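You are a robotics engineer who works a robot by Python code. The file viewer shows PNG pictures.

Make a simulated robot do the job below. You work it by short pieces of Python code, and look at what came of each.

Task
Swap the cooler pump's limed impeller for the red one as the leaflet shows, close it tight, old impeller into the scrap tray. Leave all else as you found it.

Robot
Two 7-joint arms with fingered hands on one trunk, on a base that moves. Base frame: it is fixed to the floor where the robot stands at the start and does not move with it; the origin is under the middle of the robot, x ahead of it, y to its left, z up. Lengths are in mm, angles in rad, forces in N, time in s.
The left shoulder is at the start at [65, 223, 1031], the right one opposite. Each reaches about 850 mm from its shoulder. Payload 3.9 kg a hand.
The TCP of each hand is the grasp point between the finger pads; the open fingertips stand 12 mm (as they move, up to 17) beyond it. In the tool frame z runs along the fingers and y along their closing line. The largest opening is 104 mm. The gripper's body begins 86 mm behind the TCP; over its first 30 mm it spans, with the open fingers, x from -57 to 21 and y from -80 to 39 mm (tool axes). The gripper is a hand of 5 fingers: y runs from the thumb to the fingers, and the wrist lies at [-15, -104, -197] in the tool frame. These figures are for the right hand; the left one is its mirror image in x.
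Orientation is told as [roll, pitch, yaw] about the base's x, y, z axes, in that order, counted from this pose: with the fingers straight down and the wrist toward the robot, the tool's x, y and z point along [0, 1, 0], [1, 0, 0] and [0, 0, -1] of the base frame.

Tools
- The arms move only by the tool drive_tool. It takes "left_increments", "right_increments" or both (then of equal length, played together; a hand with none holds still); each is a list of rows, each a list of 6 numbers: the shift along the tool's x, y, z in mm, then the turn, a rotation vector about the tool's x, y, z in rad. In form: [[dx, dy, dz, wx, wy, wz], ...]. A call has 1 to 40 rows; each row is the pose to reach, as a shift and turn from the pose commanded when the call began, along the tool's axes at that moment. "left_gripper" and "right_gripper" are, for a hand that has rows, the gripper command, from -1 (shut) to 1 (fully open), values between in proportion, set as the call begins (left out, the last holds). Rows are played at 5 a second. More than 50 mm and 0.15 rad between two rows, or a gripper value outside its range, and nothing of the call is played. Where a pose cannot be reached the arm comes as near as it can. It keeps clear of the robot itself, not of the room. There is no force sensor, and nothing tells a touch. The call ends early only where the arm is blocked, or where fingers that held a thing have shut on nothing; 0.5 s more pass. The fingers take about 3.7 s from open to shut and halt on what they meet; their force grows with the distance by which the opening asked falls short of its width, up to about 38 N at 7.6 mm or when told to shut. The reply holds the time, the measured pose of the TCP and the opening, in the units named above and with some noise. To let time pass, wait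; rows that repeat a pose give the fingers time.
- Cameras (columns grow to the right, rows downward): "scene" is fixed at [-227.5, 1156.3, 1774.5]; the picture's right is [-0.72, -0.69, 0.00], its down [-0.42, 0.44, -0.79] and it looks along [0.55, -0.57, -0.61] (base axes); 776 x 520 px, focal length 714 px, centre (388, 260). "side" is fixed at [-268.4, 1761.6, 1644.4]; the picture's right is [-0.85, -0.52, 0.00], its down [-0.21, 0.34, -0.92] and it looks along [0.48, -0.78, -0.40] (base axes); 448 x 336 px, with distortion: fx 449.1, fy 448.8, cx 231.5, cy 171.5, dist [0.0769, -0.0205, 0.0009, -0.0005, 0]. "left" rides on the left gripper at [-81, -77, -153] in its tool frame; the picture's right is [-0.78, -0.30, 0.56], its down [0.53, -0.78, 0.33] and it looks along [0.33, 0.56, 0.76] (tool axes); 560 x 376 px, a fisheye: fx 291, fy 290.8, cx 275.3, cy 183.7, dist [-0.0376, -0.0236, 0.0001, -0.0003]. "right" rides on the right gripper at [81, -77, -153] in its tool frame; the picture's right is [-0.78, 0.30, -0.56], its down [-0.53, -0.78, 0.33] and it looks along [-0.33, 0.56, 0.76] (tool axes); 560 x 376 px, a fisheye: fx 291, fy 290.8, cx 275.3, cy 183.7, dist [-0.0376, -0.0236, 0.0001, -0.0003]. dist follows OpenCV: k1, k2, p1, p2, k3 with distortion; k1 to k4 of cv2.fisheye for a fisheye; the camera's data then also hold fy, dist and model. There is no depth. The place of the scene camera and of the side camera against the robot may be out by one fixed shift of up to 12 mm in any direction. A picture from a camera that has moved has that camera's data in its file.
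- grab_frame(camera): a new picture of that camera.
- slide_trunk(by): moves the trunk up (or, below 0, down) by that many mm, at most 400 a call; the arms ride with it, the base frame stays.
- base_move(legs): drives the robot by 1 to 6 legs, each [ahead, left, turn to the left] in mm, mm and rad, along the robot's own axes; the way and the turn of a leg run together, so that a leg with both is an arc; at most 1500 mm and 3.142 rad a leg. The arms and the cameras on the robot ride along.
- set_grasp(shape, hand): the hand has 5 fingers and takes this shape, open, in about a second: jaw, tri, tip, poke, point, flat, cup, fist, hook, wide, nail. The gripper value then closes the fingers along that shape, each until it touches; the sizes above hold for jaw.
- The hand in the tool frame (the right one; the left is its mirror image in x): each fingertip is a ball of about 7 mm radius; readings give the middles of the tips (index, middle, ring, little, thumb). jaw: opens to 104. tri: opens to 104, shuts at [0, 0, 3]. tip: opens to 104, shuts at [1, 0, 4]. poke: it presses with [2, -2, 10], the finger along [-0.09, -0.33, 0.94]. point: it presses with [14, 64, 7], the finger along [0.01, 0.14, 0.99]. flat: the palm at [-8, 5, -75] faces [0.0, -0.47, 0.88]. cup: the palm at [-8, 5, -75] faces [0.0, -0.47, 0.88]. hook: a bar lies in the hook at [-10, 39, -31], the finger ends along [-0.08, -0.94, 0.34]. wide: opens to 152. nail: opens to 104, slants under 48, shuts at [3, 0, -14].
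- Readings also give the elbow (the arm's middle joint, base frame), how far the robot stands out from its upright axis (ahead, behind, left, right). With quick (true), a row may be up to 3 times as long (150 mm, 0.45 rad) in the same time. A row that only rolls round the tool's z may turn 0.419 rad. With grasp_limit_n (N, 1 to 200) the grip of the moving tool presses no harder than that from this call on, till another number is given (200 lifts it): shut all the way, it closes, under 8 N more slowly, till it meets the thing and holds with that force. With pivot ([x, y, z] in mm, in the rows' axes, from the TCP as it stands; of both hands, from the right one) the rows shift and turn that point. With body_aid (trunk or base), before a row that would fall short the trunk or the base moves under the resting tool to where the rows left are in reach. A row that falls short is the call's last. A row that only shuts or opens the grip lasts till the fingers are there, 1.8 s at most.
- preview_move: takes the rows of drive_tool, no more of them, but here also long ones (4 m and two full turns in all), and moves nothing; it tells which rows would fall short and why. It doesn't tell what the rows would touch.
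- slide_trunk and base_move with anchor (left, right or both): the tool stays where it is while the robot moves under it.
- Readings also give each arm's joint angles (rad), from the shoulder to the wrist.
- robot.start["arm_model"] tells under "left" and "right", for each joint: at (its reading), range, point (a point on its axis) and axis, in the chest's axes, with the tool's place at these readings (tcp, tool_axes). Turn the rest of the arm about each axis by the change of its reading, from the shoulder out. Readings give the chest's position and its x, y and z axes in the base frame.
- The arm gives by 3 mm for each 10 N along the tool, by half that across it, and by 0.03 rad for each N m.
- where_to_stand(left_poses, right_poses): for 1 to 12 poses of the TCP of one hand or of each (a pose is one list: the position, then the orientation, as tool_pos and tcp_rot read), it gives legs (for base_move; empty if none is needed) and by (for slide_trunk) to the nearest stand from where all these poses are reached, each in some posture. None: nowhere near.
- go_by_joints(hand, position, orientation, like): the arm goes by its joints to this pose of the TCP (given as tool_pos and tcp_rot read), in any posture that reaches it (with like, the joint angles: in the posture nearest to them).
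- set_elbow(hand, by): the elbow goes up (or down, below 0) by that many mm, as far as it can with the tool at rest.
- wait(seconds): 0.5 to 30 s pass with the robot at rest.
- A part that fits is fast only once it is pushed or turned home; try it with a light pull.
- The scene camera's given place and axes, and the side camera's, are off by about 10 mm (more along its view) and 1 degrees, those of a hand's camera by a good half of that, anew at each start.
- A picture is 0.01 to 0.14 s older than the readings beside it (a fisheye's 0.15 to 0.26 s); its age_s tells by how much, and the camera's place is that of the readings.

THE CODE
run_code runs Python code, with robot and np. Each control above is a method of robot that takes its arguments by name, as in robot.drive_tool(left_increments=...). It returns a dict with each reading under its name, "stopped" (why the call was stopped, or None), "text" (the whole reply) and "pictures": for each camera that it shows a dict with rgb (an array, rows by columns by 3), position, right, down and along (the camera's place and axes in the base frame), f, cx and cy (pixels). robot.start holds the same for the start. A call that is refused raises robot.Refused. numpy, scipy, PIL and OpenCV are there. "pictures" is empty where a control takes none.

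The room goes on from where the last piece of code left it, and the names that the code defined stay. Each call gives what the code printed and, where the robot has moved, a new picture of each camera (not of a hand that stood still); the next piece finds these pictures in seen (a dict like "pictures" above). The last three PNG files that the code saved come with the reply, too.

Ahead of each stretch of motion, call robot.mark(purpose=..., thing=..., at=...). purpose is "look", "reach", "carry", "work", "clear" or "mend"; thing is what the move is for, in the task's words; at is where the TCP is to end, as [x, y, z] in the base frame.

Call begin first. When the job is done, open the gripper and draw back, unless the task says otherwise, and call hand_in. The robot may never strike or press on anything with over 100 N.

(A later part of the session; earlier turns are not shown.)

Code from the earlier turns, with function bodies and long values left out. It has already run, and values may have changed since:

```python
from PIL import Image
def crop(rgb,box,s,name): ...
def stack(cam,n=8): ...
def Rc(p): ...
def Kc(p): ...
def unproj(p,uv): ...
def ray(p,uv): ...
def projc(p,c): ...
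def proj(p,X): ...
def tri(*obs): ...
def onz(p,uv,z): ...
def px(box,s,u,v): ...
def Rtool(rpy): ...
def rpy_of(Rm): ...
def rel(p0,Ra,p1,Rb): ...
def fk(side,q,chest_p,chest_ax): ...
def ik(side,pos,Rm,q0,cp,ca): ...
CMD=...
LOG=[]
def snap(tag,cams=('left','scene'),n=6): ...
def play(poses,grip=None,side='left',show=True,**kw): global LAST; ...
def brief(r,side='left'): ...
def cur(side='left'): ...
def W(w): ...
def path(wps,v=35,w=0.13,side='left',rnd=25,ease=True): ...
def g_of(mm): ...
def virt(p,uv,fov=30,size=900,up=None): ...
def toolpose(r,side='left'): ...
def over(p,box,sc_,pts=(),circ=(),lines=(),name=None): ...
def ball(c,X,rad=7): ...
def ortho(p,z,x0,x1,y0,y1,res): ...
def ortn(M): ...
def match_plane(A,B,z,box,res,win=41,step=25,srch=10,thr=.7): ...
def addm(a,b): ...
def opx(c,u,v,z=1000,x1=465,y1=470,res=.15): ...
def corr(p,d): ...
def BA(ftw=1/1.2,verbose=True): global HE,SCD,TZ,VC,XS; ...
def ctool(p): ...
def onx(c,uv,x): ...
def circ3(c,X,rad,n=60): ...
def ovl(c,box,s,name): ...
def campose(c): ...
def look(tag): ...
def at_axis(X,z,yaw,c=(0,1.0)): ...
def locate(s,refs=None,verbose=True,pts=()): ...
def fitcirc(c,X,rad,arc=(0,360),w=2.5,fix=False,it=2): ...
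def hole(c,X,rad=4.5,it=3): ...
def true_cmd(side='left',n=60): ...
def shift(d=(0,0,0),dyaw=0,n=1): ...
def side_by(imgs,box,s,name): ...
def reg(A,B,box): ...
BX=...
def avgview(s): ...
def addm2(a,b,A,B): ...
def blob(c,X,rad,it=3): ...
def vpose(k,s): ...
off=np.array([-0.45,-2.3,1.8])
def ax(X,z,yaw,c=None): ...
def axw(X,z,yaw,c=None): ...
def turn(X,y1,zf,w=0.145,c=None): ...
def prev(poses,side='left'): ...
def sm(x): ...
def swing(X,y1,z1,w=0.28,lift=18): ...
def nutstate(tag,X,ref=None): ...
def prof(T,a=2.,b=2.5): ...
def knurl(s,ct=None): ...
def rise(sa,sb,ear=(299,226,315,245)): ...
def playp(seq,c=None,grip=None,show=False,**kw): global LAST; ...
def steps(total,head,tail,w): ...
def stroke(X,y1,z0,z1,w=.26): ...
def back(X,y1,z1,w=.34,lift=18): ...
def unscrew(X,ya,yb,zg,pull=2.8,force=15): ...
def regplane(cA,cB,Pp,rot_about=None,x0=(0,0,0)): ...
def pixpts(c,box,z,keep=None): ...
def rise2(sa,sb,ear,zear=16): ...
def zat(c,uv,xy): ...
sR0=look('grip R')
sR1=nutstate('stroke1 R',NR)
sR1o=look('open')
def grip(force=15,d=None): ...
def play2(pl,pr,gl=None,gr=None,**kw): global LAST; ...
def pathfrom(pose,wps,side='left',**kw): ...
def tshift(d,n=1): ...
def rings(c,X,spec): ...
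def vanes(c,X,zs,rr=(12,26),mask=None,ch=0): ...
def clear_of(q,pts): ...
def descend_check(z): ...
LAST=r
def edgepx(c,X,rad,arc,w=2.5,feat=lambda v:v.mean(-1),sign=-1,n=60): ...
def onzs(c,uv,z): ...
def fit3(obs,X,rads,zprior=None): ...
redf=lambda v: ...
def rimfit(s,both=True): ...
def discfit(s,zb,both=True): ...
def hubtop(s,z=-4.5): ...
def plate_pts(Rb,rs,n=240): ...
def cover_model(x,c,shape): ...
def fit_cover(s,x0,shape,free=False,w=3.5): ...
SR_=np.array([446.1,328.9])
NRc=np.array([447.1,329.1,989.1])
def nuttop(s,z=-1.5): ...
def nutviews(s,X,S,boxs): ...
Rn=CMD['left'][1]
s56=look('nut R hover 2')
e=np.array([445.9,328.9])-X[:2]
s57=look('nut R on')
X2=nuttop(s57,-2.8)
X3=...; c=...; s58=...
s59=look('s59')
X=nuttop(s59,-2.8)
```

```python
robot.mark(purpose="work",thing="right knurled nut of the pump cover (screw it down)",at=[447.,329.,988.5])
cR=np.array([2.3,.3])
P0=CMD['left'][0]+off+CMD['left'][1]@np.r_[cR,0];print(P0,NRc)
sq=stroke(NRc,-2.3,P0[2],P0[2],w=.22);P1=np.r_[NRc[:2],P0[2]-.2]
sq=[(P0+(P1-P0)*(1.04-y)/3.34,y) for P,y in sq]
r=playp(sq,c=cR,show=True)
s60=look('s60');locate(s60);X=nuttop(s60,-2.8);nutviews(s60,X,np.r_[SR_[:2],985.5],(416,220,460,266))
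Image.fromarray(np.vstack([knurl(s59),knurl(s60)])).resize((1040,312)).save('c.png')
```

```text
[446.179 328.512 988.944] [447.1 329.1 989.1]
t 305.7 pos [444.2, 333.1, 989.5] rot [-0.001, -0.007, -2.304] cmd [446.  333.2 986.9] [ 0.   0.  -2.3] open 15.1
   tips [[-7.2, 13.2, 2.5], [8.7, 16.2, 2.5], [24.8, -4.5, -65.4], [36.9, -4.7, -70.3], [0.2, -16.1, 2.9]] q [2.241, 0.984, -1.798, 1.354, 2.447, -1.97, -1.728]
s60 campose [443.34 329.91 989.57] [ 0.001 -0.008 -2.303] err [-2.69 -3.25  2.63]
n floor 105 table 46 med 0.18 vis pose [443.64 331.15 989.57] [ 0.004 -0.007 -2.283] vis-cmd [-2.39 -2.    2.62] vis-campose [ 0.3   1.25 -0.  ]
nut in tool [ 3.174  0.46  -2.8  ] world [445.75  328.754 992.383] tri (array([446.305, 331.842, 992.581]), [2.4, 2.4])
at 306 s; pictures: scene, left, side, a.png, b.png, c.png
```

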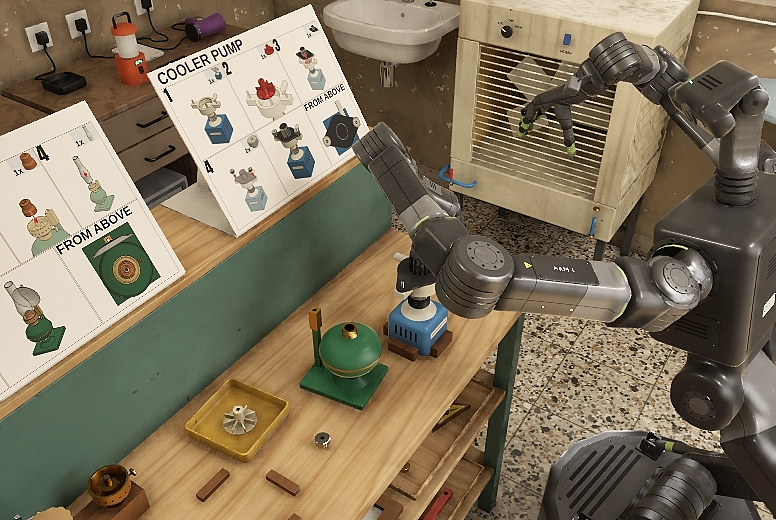

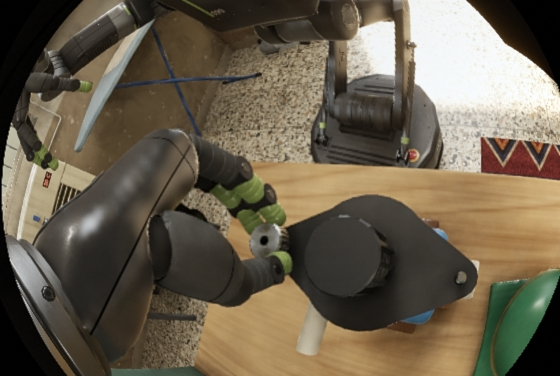

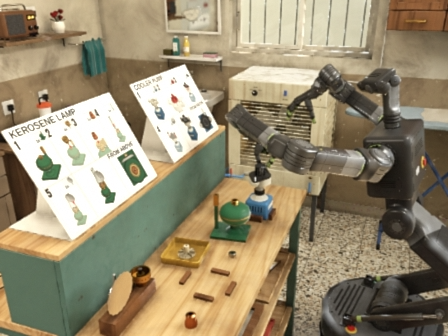

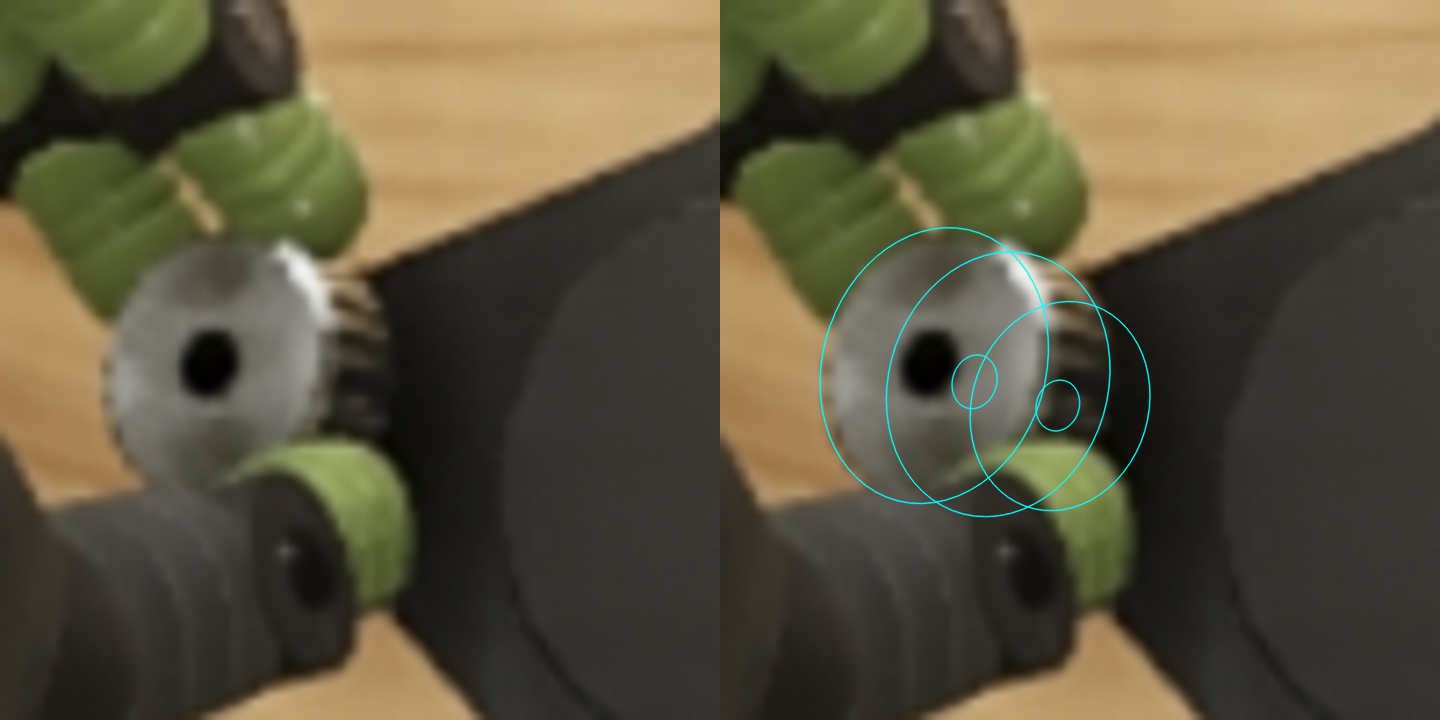

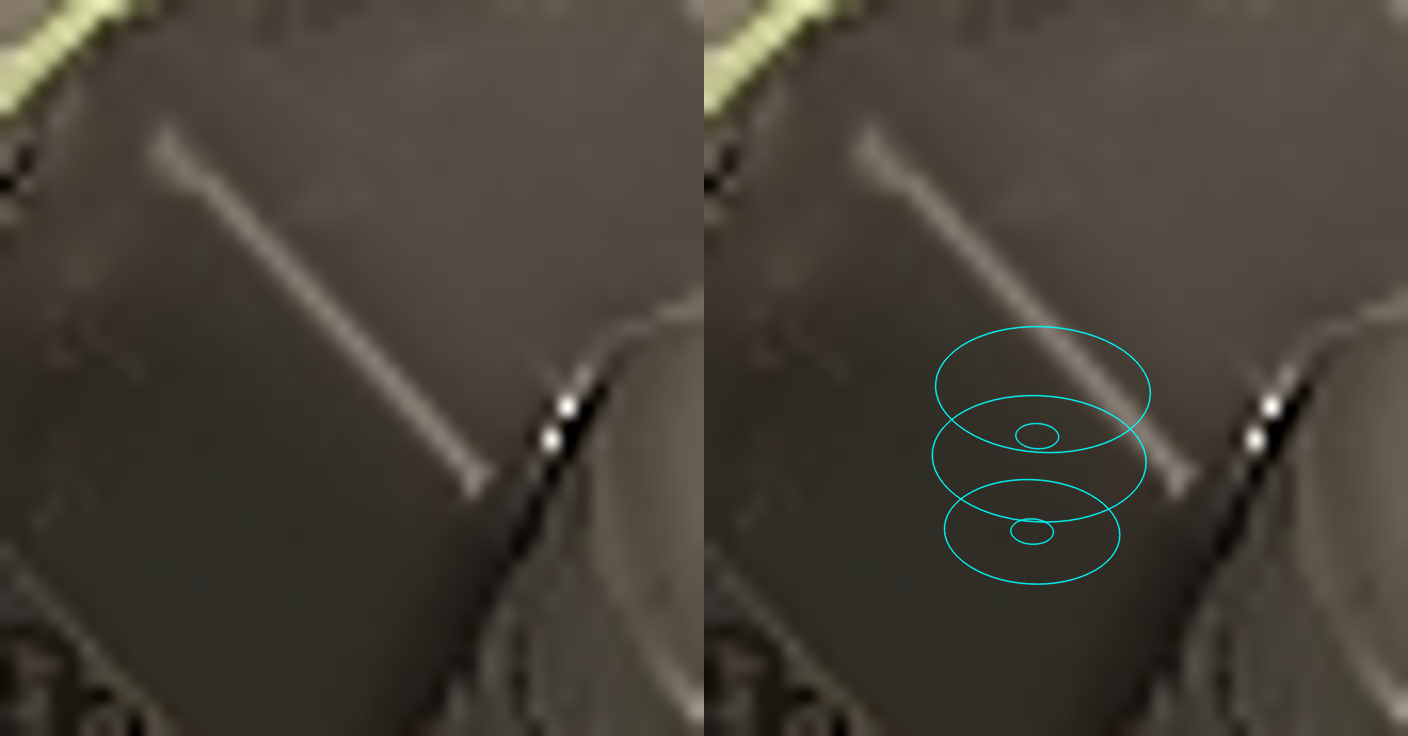

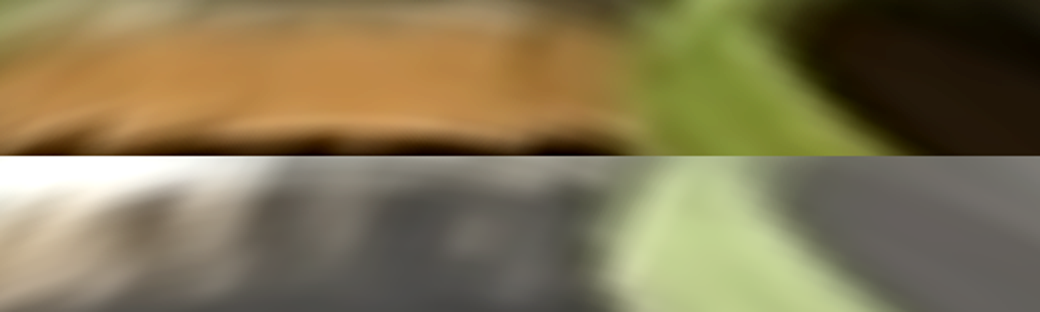

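```python
r=play(shift([0,0,1.]),grip=g_of(35),show=False)
r=playp(back(NRc,1.04,991.2),show=True)
s61o=look('s61o');locate(s61o);X=nuttop(s61o,-1.2)
s61=grip(14);X=nuttop(s61,-1.2);nutviews(s61,X,np.r_[SR_[:2],985.5],(416,220,460,266))
box=(416,220,460,266)
Image.fromarray(np.hstack([over(s['sc'],box,9) for s in (sR1o,s61o,s59,s61)])).save('c.png')
```

```text
t 309.8 pos [446.8, 327.7, 991.1] rot [-0.002, 0.001, 1.042] cmd [447.3 328.6 989.4] [0.   0.   1.04] open 36.6
   tips [[-9.5, 24.0, 3.5], [7.9, 25.3, 3.6], [24.8, -7.0, -54.9], [36.3, -7.6, -61.8], [0.1, -25.7, 3.0]] q [2.594, 1.0, -2.005, 2.091, 1.475, -1.883, 1.936]
s61o campose [446.34 327.81 990.67] [-0.001 -0.001  1.043] err [-0.93 -0.74  1.27]
n floor 13 table 357 med 0.19 vis pose [446.49 326.91 991.31] [-0.003 -0.001  1.039] vis-cmd [-0.77 -1.64  1.91] vis-campose [ 0.15 -0.9   0.65]
nut in tool [ 1.536  1.229 -1.2  ] world [445.79  328.751 992.511] tri (array([446.618, 328.659, 993.346]), [0.8, 0.8])
grip campose [446.31 326.36 990.95] [-0.001 -0.     1.039] err [-0.96 -2.19  1.55]
n floor 12 table 380 med 0.21 vis pose [445.81 326.37 990.45] [0.001 0.001 1.039] vis-cmd [-1.46 -2.18  1.05] vis-campose [-0.51  0.01 -0.5 ]
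  open 17.7 nut in tool [ 1.857  2.73  -1.   ] [[-9.0, 15.7, 4.8], [9.7, 17.9, 2.8]] [-0.5, -14.8, 3.4]
nut in tool [ 1.744  2.628 -1.2  ] world [445.635 329.522 991.649] tri (array([446.249, 328.797, 992.98 ]), [0.4, 0.4])
at 312 s; pictures: scene, left, side, a.png, b.png, c.png
```

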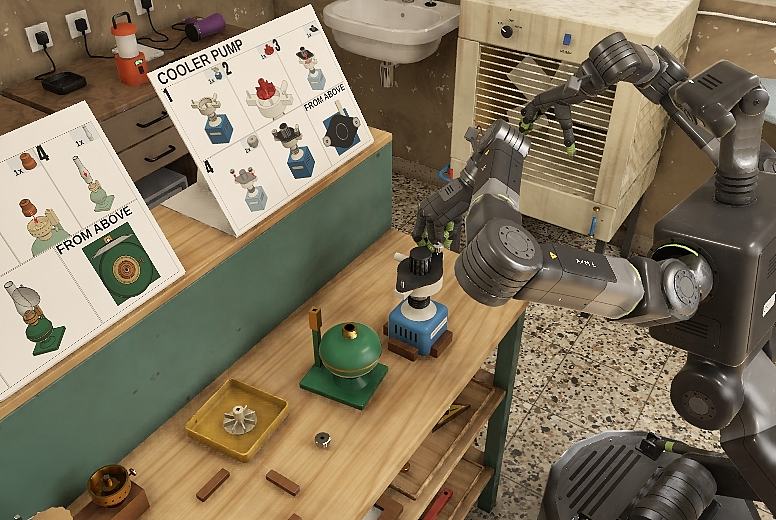

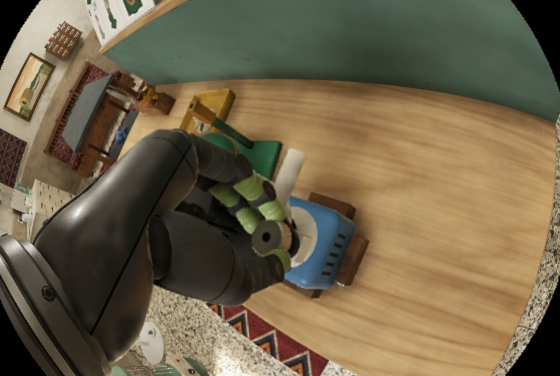

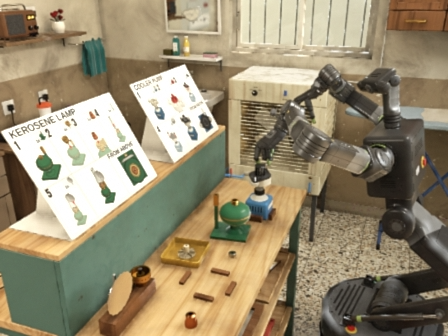

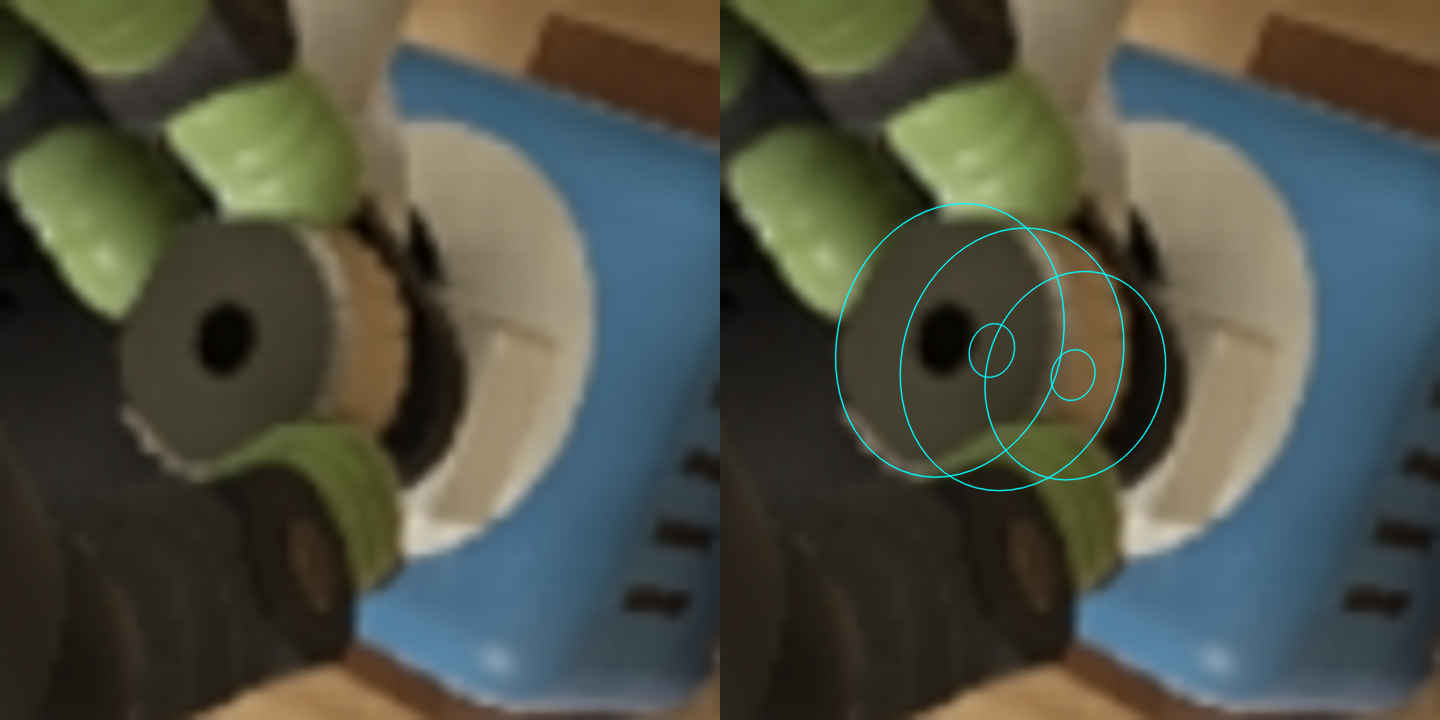

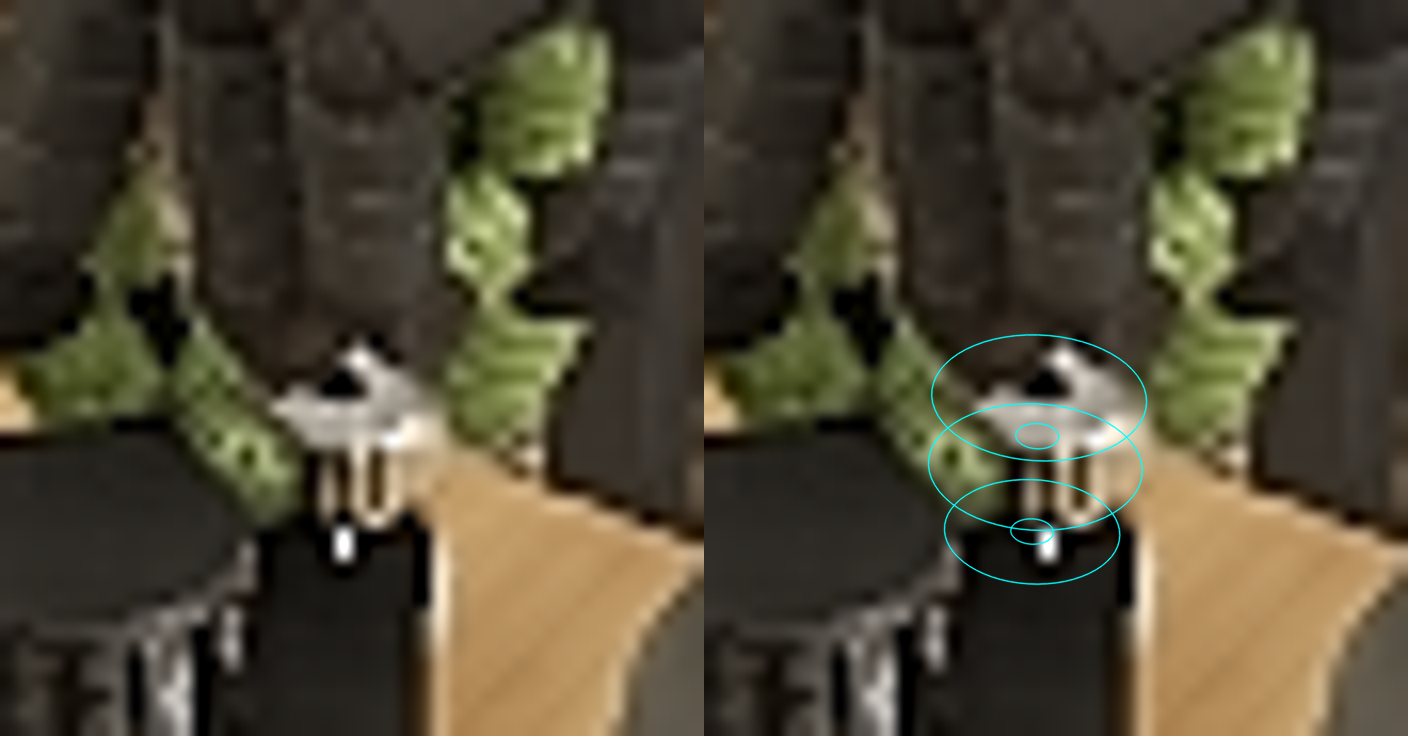

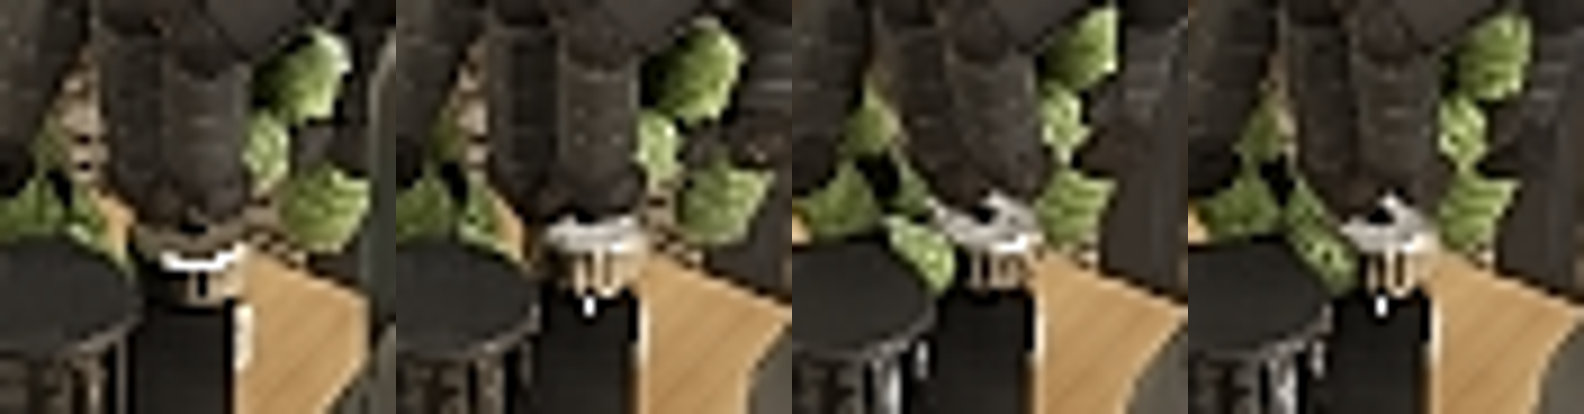

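```python
names=[k for k,v in globals().items() if isinstance(v,dict) and 'ct' in v and 'cmd' in v and np.linalg.norm(v['cmd'][:2]-NRc[:2])<10 and v['cmd'][2]<1000]
for k in names:
    s=globals()[k]
    if 'pv' not in s: locate(s,verbose=False)
    print(k,s['r']['t'],s['cmd'].round(2),s['r']['left_opening'],s['pv'].round(2));nuttop(s,-1.2)
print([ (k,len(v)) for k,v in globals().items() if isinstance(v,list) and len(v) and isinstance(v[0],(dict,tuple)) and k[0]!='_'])
sel=[k for k in names if globals()[k]['cmd'][5]>.5]
print(sel)
Image.fromarray(np.hstack([over(globals()[k]['sc'],(424,228,452,262),8) for k in sel])).save('c.png')
```

```text
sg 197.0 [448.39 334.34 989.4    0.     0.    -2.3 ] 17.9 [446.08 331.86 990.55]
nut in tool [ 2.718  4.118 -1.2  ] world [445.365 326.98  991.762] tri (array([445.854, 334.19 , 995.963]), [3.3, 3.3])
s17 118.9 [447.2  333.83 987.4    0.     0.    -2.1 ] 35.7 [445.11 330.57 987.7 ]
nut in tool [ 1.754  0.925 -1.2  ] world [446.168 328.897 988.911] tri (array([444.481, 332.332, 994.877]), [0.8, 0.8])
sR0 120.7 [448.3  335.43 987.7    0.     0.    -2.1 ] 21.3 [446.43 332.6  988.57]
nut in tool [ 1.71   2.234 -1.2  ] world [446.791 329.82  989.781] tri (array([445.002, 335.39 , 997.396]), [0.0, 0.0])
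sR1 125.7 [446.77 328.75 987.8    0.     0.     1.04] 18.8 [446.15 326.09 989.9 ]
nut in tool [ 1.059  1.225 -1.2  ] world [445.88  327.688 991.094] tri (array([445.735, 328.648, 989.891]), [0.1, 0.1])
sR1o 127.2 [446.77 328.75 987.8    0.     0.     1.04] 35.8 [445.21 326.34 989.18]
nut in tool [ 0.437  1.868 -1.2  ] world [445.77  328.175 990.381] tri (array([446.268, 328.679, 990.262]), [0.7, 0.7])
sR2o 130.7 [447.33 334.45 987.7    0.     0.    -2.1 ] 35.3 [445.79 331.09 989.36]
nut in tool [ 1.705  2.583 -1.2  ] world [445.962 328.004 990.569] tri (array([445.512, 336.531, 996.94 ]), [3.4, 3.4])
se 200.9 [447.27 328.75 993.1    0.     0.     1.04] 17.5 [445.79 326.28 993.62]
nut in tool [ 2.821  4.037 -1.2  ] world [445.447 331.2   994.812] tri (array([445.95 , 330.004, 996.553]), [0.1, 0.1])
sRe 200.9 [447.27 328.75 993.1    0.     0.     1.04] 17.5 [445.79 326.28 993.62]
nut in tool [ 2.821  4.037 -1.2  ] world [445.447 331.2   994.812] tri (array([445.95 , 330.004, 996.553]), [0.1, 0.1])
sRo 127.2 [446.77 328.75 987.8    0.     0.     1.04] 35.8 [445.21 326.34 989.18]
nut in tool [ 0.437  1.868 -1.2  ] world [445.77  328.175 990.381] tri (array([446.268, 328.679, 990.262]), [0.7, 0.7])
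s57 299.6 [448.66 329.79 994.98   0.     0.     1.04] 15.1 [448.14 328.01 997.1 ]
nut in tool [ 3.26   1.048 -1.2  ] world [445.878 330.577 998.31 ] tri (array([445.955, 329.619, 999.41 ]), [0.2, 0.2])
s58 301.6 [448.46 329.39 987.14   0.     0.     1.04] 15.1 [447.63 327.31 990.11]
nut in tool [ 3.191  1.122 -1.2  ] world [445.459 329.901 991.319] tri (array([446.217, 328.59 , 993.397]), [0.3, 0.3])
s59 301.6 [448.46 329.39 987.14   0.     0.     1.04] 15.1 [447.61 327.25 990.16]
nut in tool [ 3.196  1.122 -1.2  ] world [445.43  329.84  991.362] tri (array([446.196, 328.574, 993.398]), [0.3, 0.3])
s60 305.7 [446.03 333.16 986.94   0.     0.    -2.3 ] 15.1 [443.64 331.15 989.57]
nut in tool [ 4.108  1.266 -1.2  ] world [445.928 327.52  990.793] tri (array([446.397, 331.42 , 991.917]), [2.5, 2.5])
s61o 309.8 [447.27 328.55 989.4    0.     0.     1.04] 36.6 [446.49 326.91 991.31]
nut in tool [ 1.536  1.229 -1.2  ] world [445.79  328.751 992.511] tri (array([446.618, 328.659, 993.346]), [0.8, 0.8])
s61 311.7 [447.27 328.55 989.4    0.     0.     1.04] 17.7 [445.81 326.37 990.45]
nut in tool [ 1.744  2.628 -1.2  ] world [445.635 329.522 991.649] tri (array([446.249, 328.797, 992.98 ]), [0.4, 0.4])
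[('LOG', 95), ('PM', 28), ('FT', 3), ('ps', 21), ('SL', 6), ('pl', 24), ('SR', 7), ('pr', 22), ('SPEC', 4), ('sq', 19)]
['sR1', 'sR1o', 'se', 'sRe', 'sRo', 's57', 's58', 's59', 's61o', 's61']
at 312 s; pictures: none, as the robot has not moved
```

```python
TR=[]
def cycleR(z,force=14):
    r=playp(stroke(NRc,-2.3,z-.7,z-.9))
    se=look('end');locate(se,verbose=False);print('  end pv',se['pv'],rpy_of(se['Rv']),'open',r['left_opening'],'nut in tool',hole(se['ct'],[1.2,2.5,-2]))
    play(shift([0,0,.5]),grip=g_of(35),show=False)
    playp(back(NRc,1.04,z-.42))
    so=look('open');locate(so,verbose=False);nuttop(so,-1.5)
    sg=grip(force);nuttop(sg,-2)
    TR.append((se,so,sg));return z-.42
z=991.2
z=cycleR(z)
box=(424,228,452,262)
Image.fromarray(np.hstack([over(s['sc'],box,10) for s in (s59,s61o,s61,TR[-1][1],TR[-1][2],sR1o)])).save('c.png')
Image.fromarray(np.hstack([over(s['ct'],(235,190,335,290),5) for s in (s60,TR[-1][0],sR0)])).save('a.png')
```

```text
end campose [446.72 330.55 989.32] [ 0.004 -0.007 -2.3  ] err [-1.66 -3.58  0.82]
  end pv [446.956 332.048 990.035] [ 0.001 -0.007 -2.282] open 17.9 nut in tool [ 1.643  3.004 -2.   ]
open campose [446.28 326.77 991.16] [ 0.001 -0.003  1.041] err [-0.99 -1.78  2.18]
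nut in tool [ 0.647  1.746 -1.5  ] world [446.184 328.979 992.072] tri (array([446.218, 328.125, 993.044]), [0.2, 0.2])
grip campose [447.49 328.12 989.98] [ 0.003 -0.003  1.039] err [ 0.22 -0.43  1.  ]
n floor 11 table 374 med 0.21 vis pose [446.5  327.77 990.11] [ 0.003 -0.003  1.04 ] vis-cmd [-0.77 -0.78  1.13] vis-campose [-0.99 -0.35  0.12]
  open 18.5 nut in tool [ 1.213  1.066 -1.   ] [[-8.9, 15.4, 4.2], [8.9, 15.3, 3.5]] [-0.1, -16.8, 1.6]
nut in tool [ 0.649  0.564 -2.   ] world [446.228 328.579 992.11 ] tri (array([446.895, 328.8  , 992.454]), [0.7, 0.7])
at 322 s; pictures: scene, side, c.png, a.png
```

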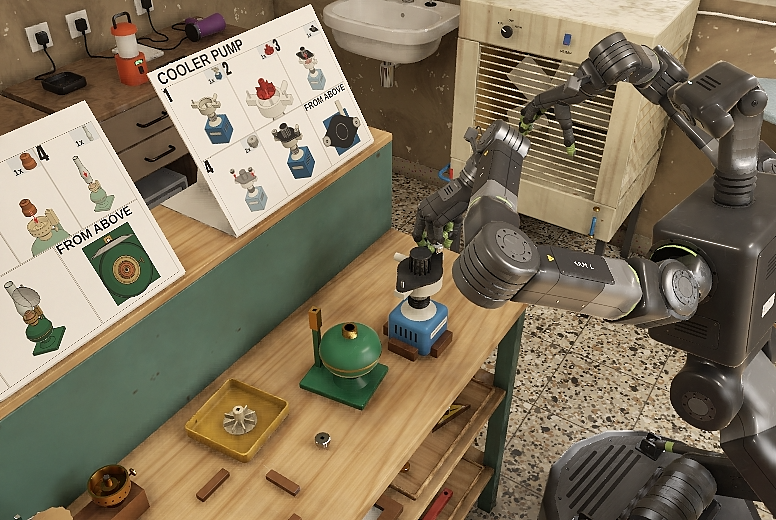

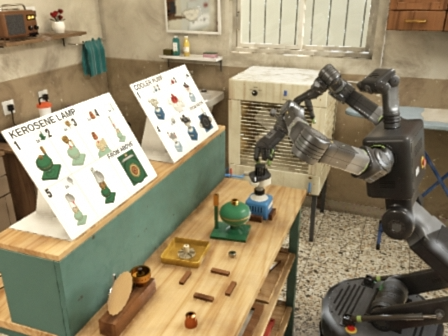

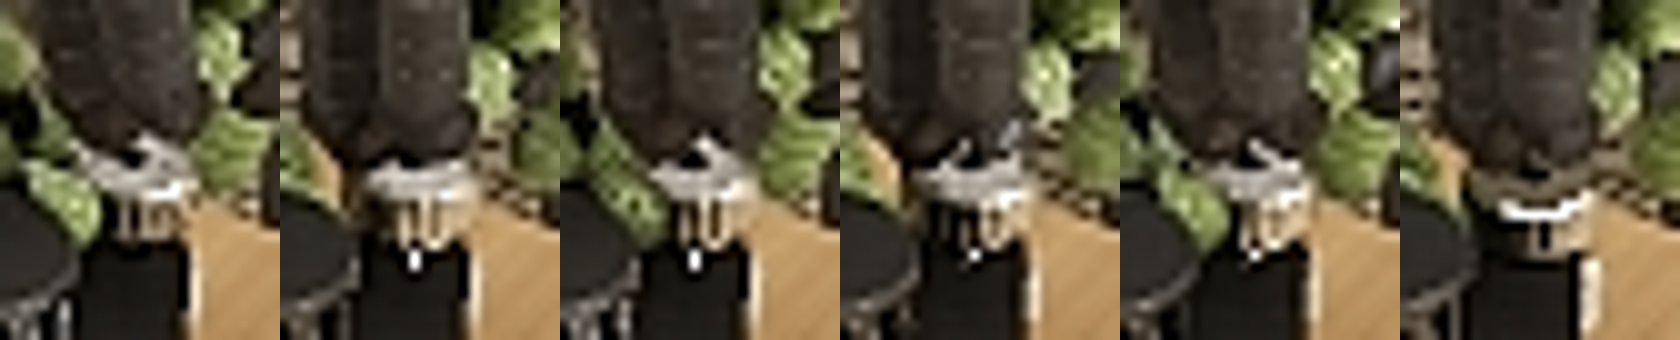

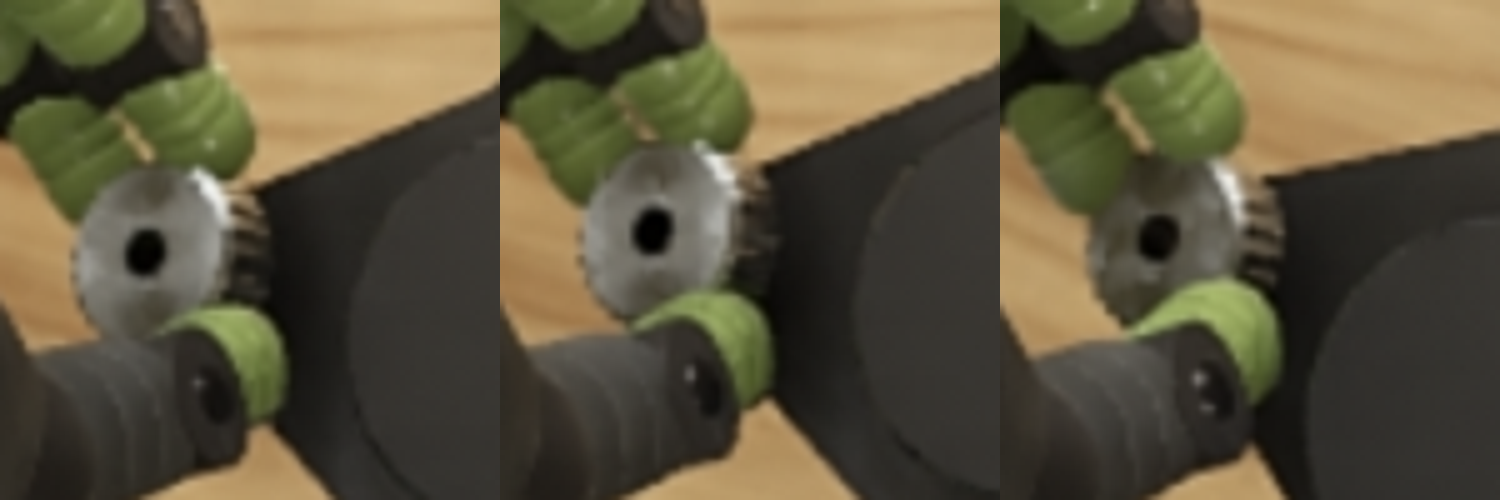

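```python
for i in range(4):
    z=cycleR(z);print('---',z,LAST['t'],LAST['left_joint angles'])
Image.fromarray(np.hstack([over(s['sc'],box,9) for s in [s61o]+[t[1] for t in TR]+[sR1o]])).save('c.png')
Image.fromarray(np.hstack([over(s['ct'],(235,200,315,280),4) for s in [t[0] for t in TR]])).save('a.png')
```

```text
end campose [446.02 331.23 989.44] [ 0.006 -0.002 -2.303] err [-2.37 -2.91  1.36]
  end pv [446.759 331.04  989.955] [ 0.007 -0.008 -2.289] open 17.4 nut in tool [ 1.099  1.245 -2.   ]
open campose [447.59 327.04 990.25] [-0.001  0.001  1.038] err [ 0.32 -1.51  1.69]
nut in tool [ 0.823  1.723 -1.5  ] world [446.894 328.898 991.898] tri (array([447.494, 329.052, 992.261]), [0.6, 0.6])
grip campose [448.06 327.38 990.03] [-0.001 -0.     1.038] err [ 0.79 -1.17  1.47]
n floor 11 table 336 med 0.21 vis pose [446.7  327.05 990.3 ] [-0.     0.002  1.04 ] vis-cmd [-0.57 -1.5   1.74] vis-campose [-1.36 -0.33  0.27]
  open 17.8 nut in tool [ 1.273  1.275 -1.   ] [[-9.0, 14.9, 4.3], [9.3, 16.4, 4.3]] [-0.4, -16.4, 2.4]
nut in tool [ 0.709  0.773 -2.   ] world [446.477 328.077 992.299] tri (array([446.768, 328.353, 992.25 ]), [0.4, 0.4])
--- 990.3600000000001 332.7 [2.585, 1.002, -1.991, 2.087, 1.473, -1.89, 1.93]
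end campose [445.68 329.93 989.48] [ 0.001 -0.006 -2.304] err [-2.71 -4.21  1.82]
  end pv [446.246 331.216 989.536] [ 0.002 -0.006 -2.299] open 17.9 nut in tool [ 1.814  0.593 -2.   ]
open campose [447.25 327.67 989.53] [-0.002 -0.001  1.04 ] err [-0.02 -0.88  1.39]
nut in tool [ 0.252  2.566 -1.5  ] world [447.338 329.139 991.268] tri (array([447.771, 329.04 , 991.762]), [0.4, 0.4])
grip campose [447.64 327.88 989.  ] [-0.002 -0.001  1.038] err [ 0.37 -0.67  0.86]
n floor 12 table 370 med 0.2 vis pose [446.14 326.56 989.38] [-0.001  0.001  1.037] vis-cmd [-1.13 -1.99  1.24] vis-campose [-1.5  -1.33  0.38]
  open 19.3 nut in tool [ 0.794  3.1   -1.   ] [[-8.6, 17.9, 3.6], [9.7, 18.8, 2.2]] [0.6, -14.6, 2.0]
nut in tool [ 0.233  2.584 -2.   ] world [447.249 328.904 991.374] tri (array([448.044, 329.29 , 991.653]), [0.9, 0.9])
--- 989.9400000000002 343.7 [2.594, 1.002, -2.009, 2.091, 1.473, -1.878, 1.934]
end campose [445.28 330.95 988.63] [ 0.004 -0.009 -2.301] err [-3.11 -3.19  1.39]
  end pv [447.116 331.43  988.907] [ 0.001 -0.007 -2.284] open 19.0 nut in tool [ 0.719  2.841 -2.   ]
open campose [446.92 327.35 988.82] [-0.001 -0.     1.038] err [-0.34 -1.2   1.1 ]
nut in tool [ 1.239  0.309 -1.5  ] world [446.086 328.011 991.396] tri (array([445.82 , 328.076, 991.09 ]), [0.2, 0.2])
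grip campose [447.48 328.72 988.89] [-0.001 -0.001  1.037] err [0.21 0.17 1.17]
n floor 11 table 366 med 0.22 vis pose [446.97 327.4  989.27] [-0.001  0.001  1.037] vis-cmd [-0.3  -1.15  1.55] vis-campose [-0.51 -1.32  0.38]
  open 17.6 nut in tool [ 1.641  0.483 -1.   ] [[-9.0, 13.2, 3.5], [9.6, 16.9, 4.0]] [0.3, -16.7, 3.0]
nut in tool [ 1.075 -0.015 -2.   ] world [446.04  327.934 991.268] tri (array([445.834, 328.249, 990.737]), [0.1, 0.1])
--- 989.5200000000002 354.1 [2.608, 0.998, -2.019, 2.089, 1.478, -1.874, 1.93]
end campose [445.88 331.53 989.49] [ 0.002 -0.007 -2.299] err [-2.51 -2.61  2.67]
  end pv [446.441 331.143 988.895] [ 0.006 -0.008 -2.276] open 16.9 nut in tool [ 1.628  0.945 -2.   ]
open campose [446.38 327.82 990.32] [-0.002 -0.001  1.037] err [-0.89 -0.73  3.02]
nut in tool [ 0.439  1.611 -1.5  ] world [447.362 328.437 990.883] tri (array([447.72 , 328.998, 990.578]), [0.5, 0.5])
grip campose [446.24 329.49 988.88] [ 0.    -0.001  1.036] err [-1.03  0.94  1.58]
n floor 12 table 366 med 0.22 vis pose [446.34 327.29 988.63] [ 0.001 -0.001  1.037] vis-cmd [-0.93 -1.26  1.33] vis-campose [ 0.1  -2.2  -0.25]
  open 19.1 nut in tool [ 0.031  2.125 -1.   ] [[-8.6, 17.0, 4.2], [9.0, 16.4, 3.7]] [0.1, -15.4, 2.3]
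nut in tool [-0.525  1.616 -2.   ] world [447.612 328.413 990.631] tri (array([447.927, 328.867, 990.406]), [0.5, 0.5])
--- 989.1000000000003 364.6 [2.611, 0.995, -2.035, 2.093, 1.478, -1.864, 1.934]
at 365 s; pictures: scene, side, c.png, a.png
```

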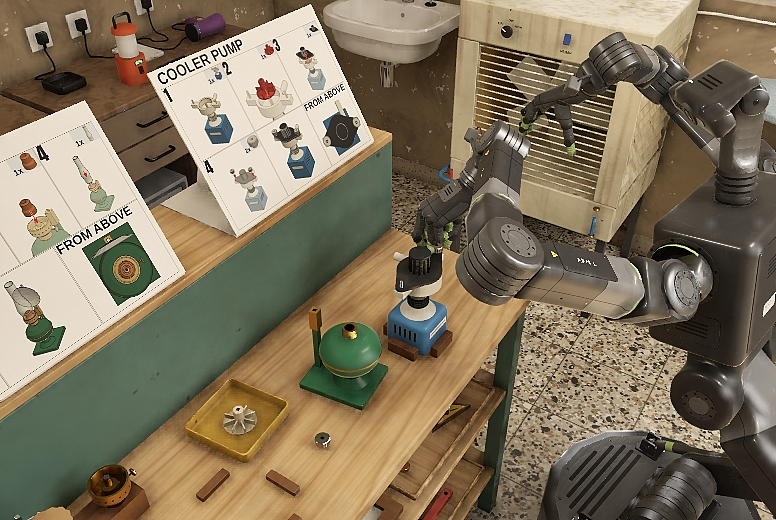

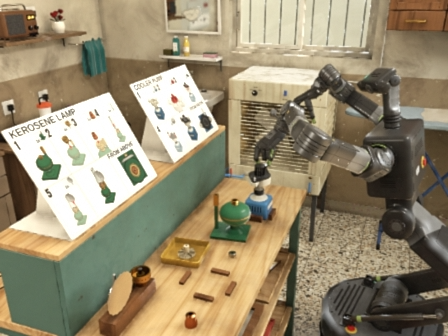

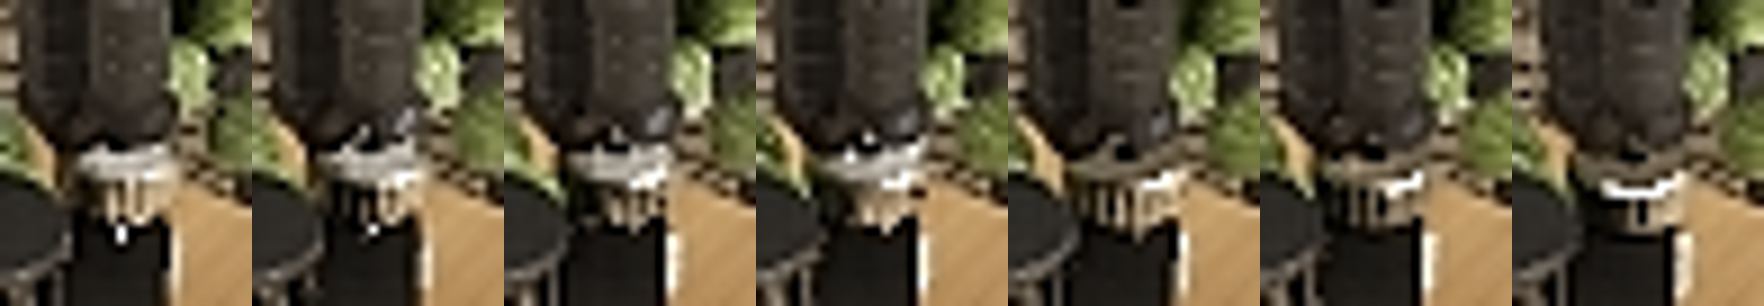

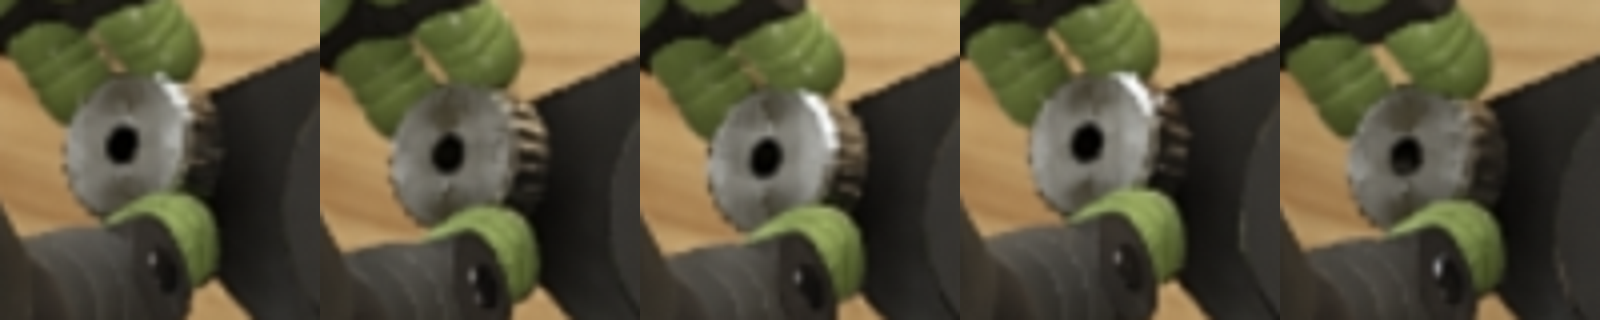

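```python
z=cycleR(z,force=24);print('---',z,LAST['t'],LAST['left_joint angles'])
Image.fromarray(np.hstack([over(s['sc'],box,12) for s in [t[1] for t in TR[-3:]]+[sR1o]])).save('c.png')
Image.fromarray(np.hstack([over(s['ct'],(235,200,315,280),5) for s in [t[0] for t in TR[-3:]]+[sR0]])).save('a.png')
for t in TR: print(t[0]['r']['left_tcp_rot'],t[0]['r']['left_fingertips'][:2],t[0]['r']['left_fingertips'][4])
```

```text
end campose [446.98 330.24 989.67] [ 0.006 -0.006 -2.304] err [-1.41 -3.9   3.27]
  end pv [446.851 330.841 988.672] [ 0.007 -0.007 -2.287] open 19.4 nut in tool [-0.389  1.688 -2.   ]
open campose [447.84 328.24 989.52] [-0.001 -0.002  1.041] err [ 0.57 -0.31  2.64]
nut in tool [ 1.202  1.958 -1.5  ] world [446.357 328.77  989.55 ] tri (array([446.227, 328.046, 990.232]), [0.4, 0.4])
grip campose [446.74 328.06 988.52] [-0.    -0.002  1.041] err [-0.53 -0.49  1.64]
n floor 11 table 339 med 0.23 vis pose [446.81 326.67 987.73] [ 0.001 -0.002  1.041] vis-cmd [-0.46 -1.88  0.85] vis-campose [ 0.07 -1.38 -0.8 ]
  open 14.8 nut in tool [ 2.468  1.207 -1.   ] [[-9.1, 13.8, 4.3], [9.0, 15.3, 4.3]] [-1.5, -15.7, 2.3]
Traceback (most recent call last):
  File "code84", line 1, in <module>
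    z=cycleR(z,force=24);print('---',z,LAST['t'],LAST['left_joint angles'])
  File "code82", line 8, in cycleR
    sg=grip(force);nuttop(sg,-2)
  File "code39", line 6, in grip
    sg=look('grip');locate(sg);print('  open',r['left_opening'],'nut in tool',hole(sg['ct'],[1.2,2.5,-1]),r['left_fingertips'][:2],r['left_fingertips'][4]);assert r['left_opening']>15;return sg
                                                                                                                                                                   ^^^^^^^^^^^^^^^^^^^^
AssertionError
at 375 s; pictures: scene, left, side
```

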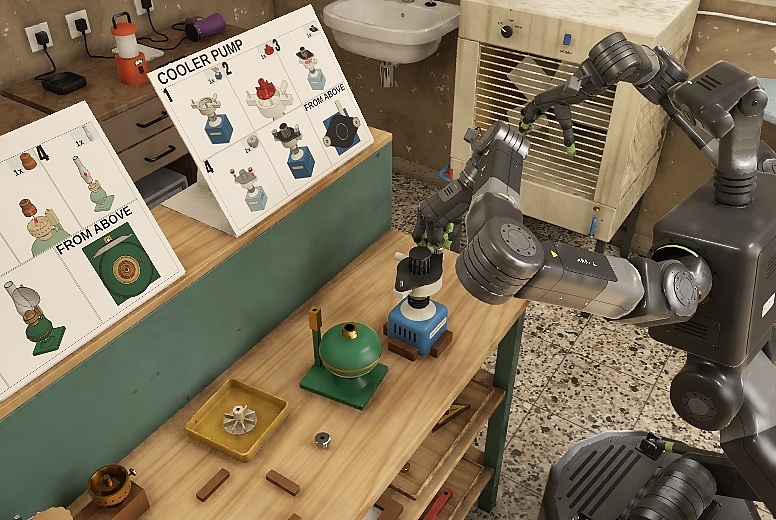

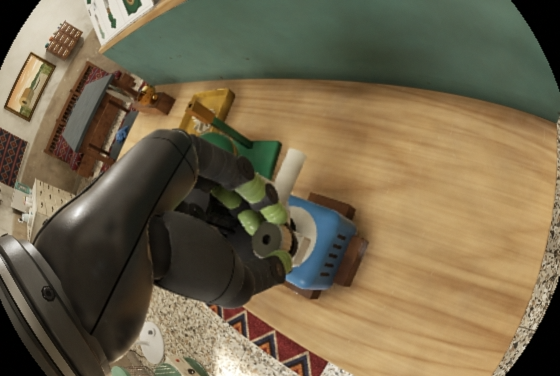

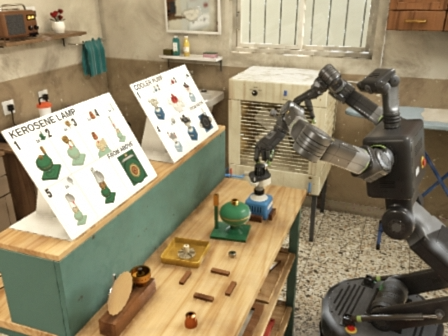

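```python
s62=look('s62');locate(s62);X=nuttop(s62,-2);nutviews(s62,X,np.r_[SR_[:2],985.5],(416,220,460,266))
z=988.68
Image.fromarray(np.hstack([over(s['sc'],box,12) for s in [t[2] for t in TR[-2:]]+[s62,sR1]])).save('c.png')
for t in TR: print(t[0]['r']['left_tcp_rot'],t[0]['r']['left_fingertips'][:2],t[0]['r']['left_fingertips'][4])
print(type(LOG[0]),LOG[0].keys() if isinstance(LOG[0],dict) else len(LOG[0]))
for k,s in enumerate(LOG):
    if isinstance(s,dict) and 'cmd' in s and 'r' in s and 60<s['r']['t']<135: print(k,s.get('tag'),s['r']['t'],s['cmd'].round(2),s['r']['left_tcp_rot'],s['r']['left_opening'],s['r']['left_fingertips'][:2],s['r']['left_fingertips'][4])
print(BX)
```

```text
s62 campose [446.74 328.06 988.52] [-0.    -0.002  1.041] err [-0.53 -0.49  1.64]
n floor 11 table 338 med 0.24 vis pose [446.81 326.7  987.72] [ 0.001 -0.002  1.041] vis-cmd [-0.46 -1.86  0.84] vis-campose [ 0.07 -1.36 -0.8 ]
nut in tool [ 1.895  0.701 -2.   ] world [445.529 328.253 989.727] tri (array([445.938, 328.437, 989.883]), [0.5, 0.5])
[0.004, -0.004, -2.302] [[-8.4, 17.1, 3.9], [8.7, 18.7, 4.3]] [1.1, -13.9, 3.1]
[0.005, 0.0, -2.301] [[-8.9, 15.4, 4.2], [8.2, 16.8, 4.0]] [0.4, -16.0, 2.4]
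[0.0, -0.004, -2.305] [[-8.1, 14.5, 3.8], [9.3, 16.4, 4.3]] [-0.4, -16.4, 2.4]
[0.003, -0.007, -2.3] [[-8.6, 17.9, 3.6], [8.1, 19.1, 4.3]] [-1.3, -14.5, 2.1]
[0.002, -0.004, -2.3] [[-9.7, 13.7, 3.9], [9.8, 16.9, 3.5]] [-0.3, -15.8, 1.4]
<class 'dict'> dict_keys(['tag', 'left', 'scene', 'right', 'side', 'last'])
17 stroke 61.6 [428.49 449.18 991.1    0.     0.     2.42] [0.003, 0.001, 2.42] 18.2 [[-8.5, 17.9, 3.4], [10.3, 19.1, 4.0]] [0.3, -13.7, 3.1]
18 grip 69.8 [423.   450.81 988.6    0.     0.    -0.72] [-0.002, -0.001, -0.719] 19.5 [[-9.3, 16.1, 4.0], [9.1, 17.0, 4.5]] [0.5, -14.7, 1.7]
19 stroke 74.8 [428.49 449.18 991.5    0.     0.     2.42] [0.001, -0.002, 2.422] 18.0 [[-9.3, 16.1, 4.0], [8.5, 17.5, 3.8]] [0.3, -15.2, 1.6]
20 pull 75.4 [428.49 449.18 993.8    0.     0.     2.42] [0.004, 0.001, 2.418] 17.7 [[-9.3, 16.1, 4.0], [8.5, 17.5, 3.8]] [-0.3, -14.6, 2.1]
21 grip 82.0 [423.   450.81 989.6    0.     0.    -0.72] [-0.002, -0.001, -0.719] 17.6 [[-9.2, 17.0, 4.9], [8.6, 17.7, 3.4]] [-0.4, -15.5, 3.0]
22 stroke 85.8 [428.49 449.18 992.9    0.     0.     2.42] [0.0, 0.001, 2.419] 16.0 [[-9.4, 16.2, 4.6], [8.8, 17.2, 3.9]] [0.6, -14.3, 3.7]
23 grip 92.2 [423.   450.81 989.95   0.     0.    -0.72] [-0.006, 0.0, -0.725] 19.8 [[-9.2, 16.5, 3.9], [8.6, 18.3, 3.3]] [-0.1, -14.9, 2.2]
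24 stroke 96.0 [428.49 449.18 993.65   0.     0.     2.42] [0.005, -0.002, 2.421] 17.2 [[-10.0, 14.5, 3.9], [9.5, 17.3, 4.4]] [1.2, -14.7, 3.1]
25 grip 102.5 [423.   450.81 990.3    0.     0.    -0.72] [-0.004, 0.0, -0.721] 20.1 [[-8.4, 16.8, 3.9], [8.8, 18.7, 3.0]] [0.3, -14.5, 2.3]
26 stroke 106.4 [428.49 449.18 994.     0.     0.     2.42] [0.002, 0.001, 2.419] 20.1 [[-8.4, 16.8, 3.9], [9.2, 18.2, 3.4]] [-0.6, -13.9, 2.1]
27 nut L off 108.2 [ 428.49  449.18 1027.      0.      0.      1.96] [0.003, 0.003, 1.957] 20.1 [[-8.4, 16.8, 3.9], [9.2, 18.2, 3.4]] [-0.2, -14.3, 2.3]
28 nut L parked 112.1 [373.32 690.39 813.5    0.     0.     0.3 ] [-0.005, 0.001, 0.304] 18.6 [[-8.4, 16.8, 3.9], [9.2, 18.2, 3.4]] [0.5, -14.4, 3.0]
29 nut L released 113.6 [373.32 690.39 813.5    0.     0.     0.3 ] [-0.005, 0.002, 0.304] 35.7 [[-8.2, 24.4, 4.0], [9.0, 25.5, 3.3]] [1.2, -26.1, 3.4]
30 at nut R 118.9 [447.2  333.83 987.4    0.     0.    -2.1 ] [0.002, -0.008, -2.097] 35.7 [[-8.2, 24.4, 4.0], [9.0, 25.5, 3.3]] [1.2, -26.1, 3.4]
31 grip R 120.7 [448.3  335.43 987.7    0.     0.    -2.1 ] [0.002, -0.008, -2.097] 21.3 [[-8.1, 15.8, 2.8], [9.7, 17.9, 3.2]] [-0.9, -13.4, 2.1]
32 stroke1 R 125.7 [446.77 328.75 987.8    0.     0.     1.04] [-0.006, 0.001, 1.044] 18.8 [[-9.1, 15.3, 3.7], [8.6, 16.3, 3.3]] [-0.9, -13.4, 2.1]
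33 open 127.2 [446.77 328.75 987.8    0.     0.     1.04] [-0.003, 0.002, 1.039] 35.8 [[-9.5, 25.6, 4.3], [9.0, 24.9, 4.1]] [0.4, -26.2, 2.9]
34 open start 130.7 [447.33 334.45 987.7    0.     0.    -2.1 ] [0.001, 0.002, -2.105] 35.3 [[-9.5, 25.6, 4.3], [9.0, 24.9, 4.1]] [0.4, -26.2, 2.9]
35 grip 133.2 [447.83 334.45 986.9    0.     0.    -2.1 ] [0.0, 0.0, -2.101] 19.2 [[-8.8, 17.1, 4.2], [9.7, 17.8, 3.8]] [-0.8, -15.3, 2.7]
{'nutL': (401, 281, 411, 290), 'earL': (393, 291, 404, 299), 'bowl': (420, 283, 444, 297), 'earR': (438, 252, 447, 266), 'body': (390, 320, 430, 345)}
at 375 s; pictures: a.png, b.png, c.png
```

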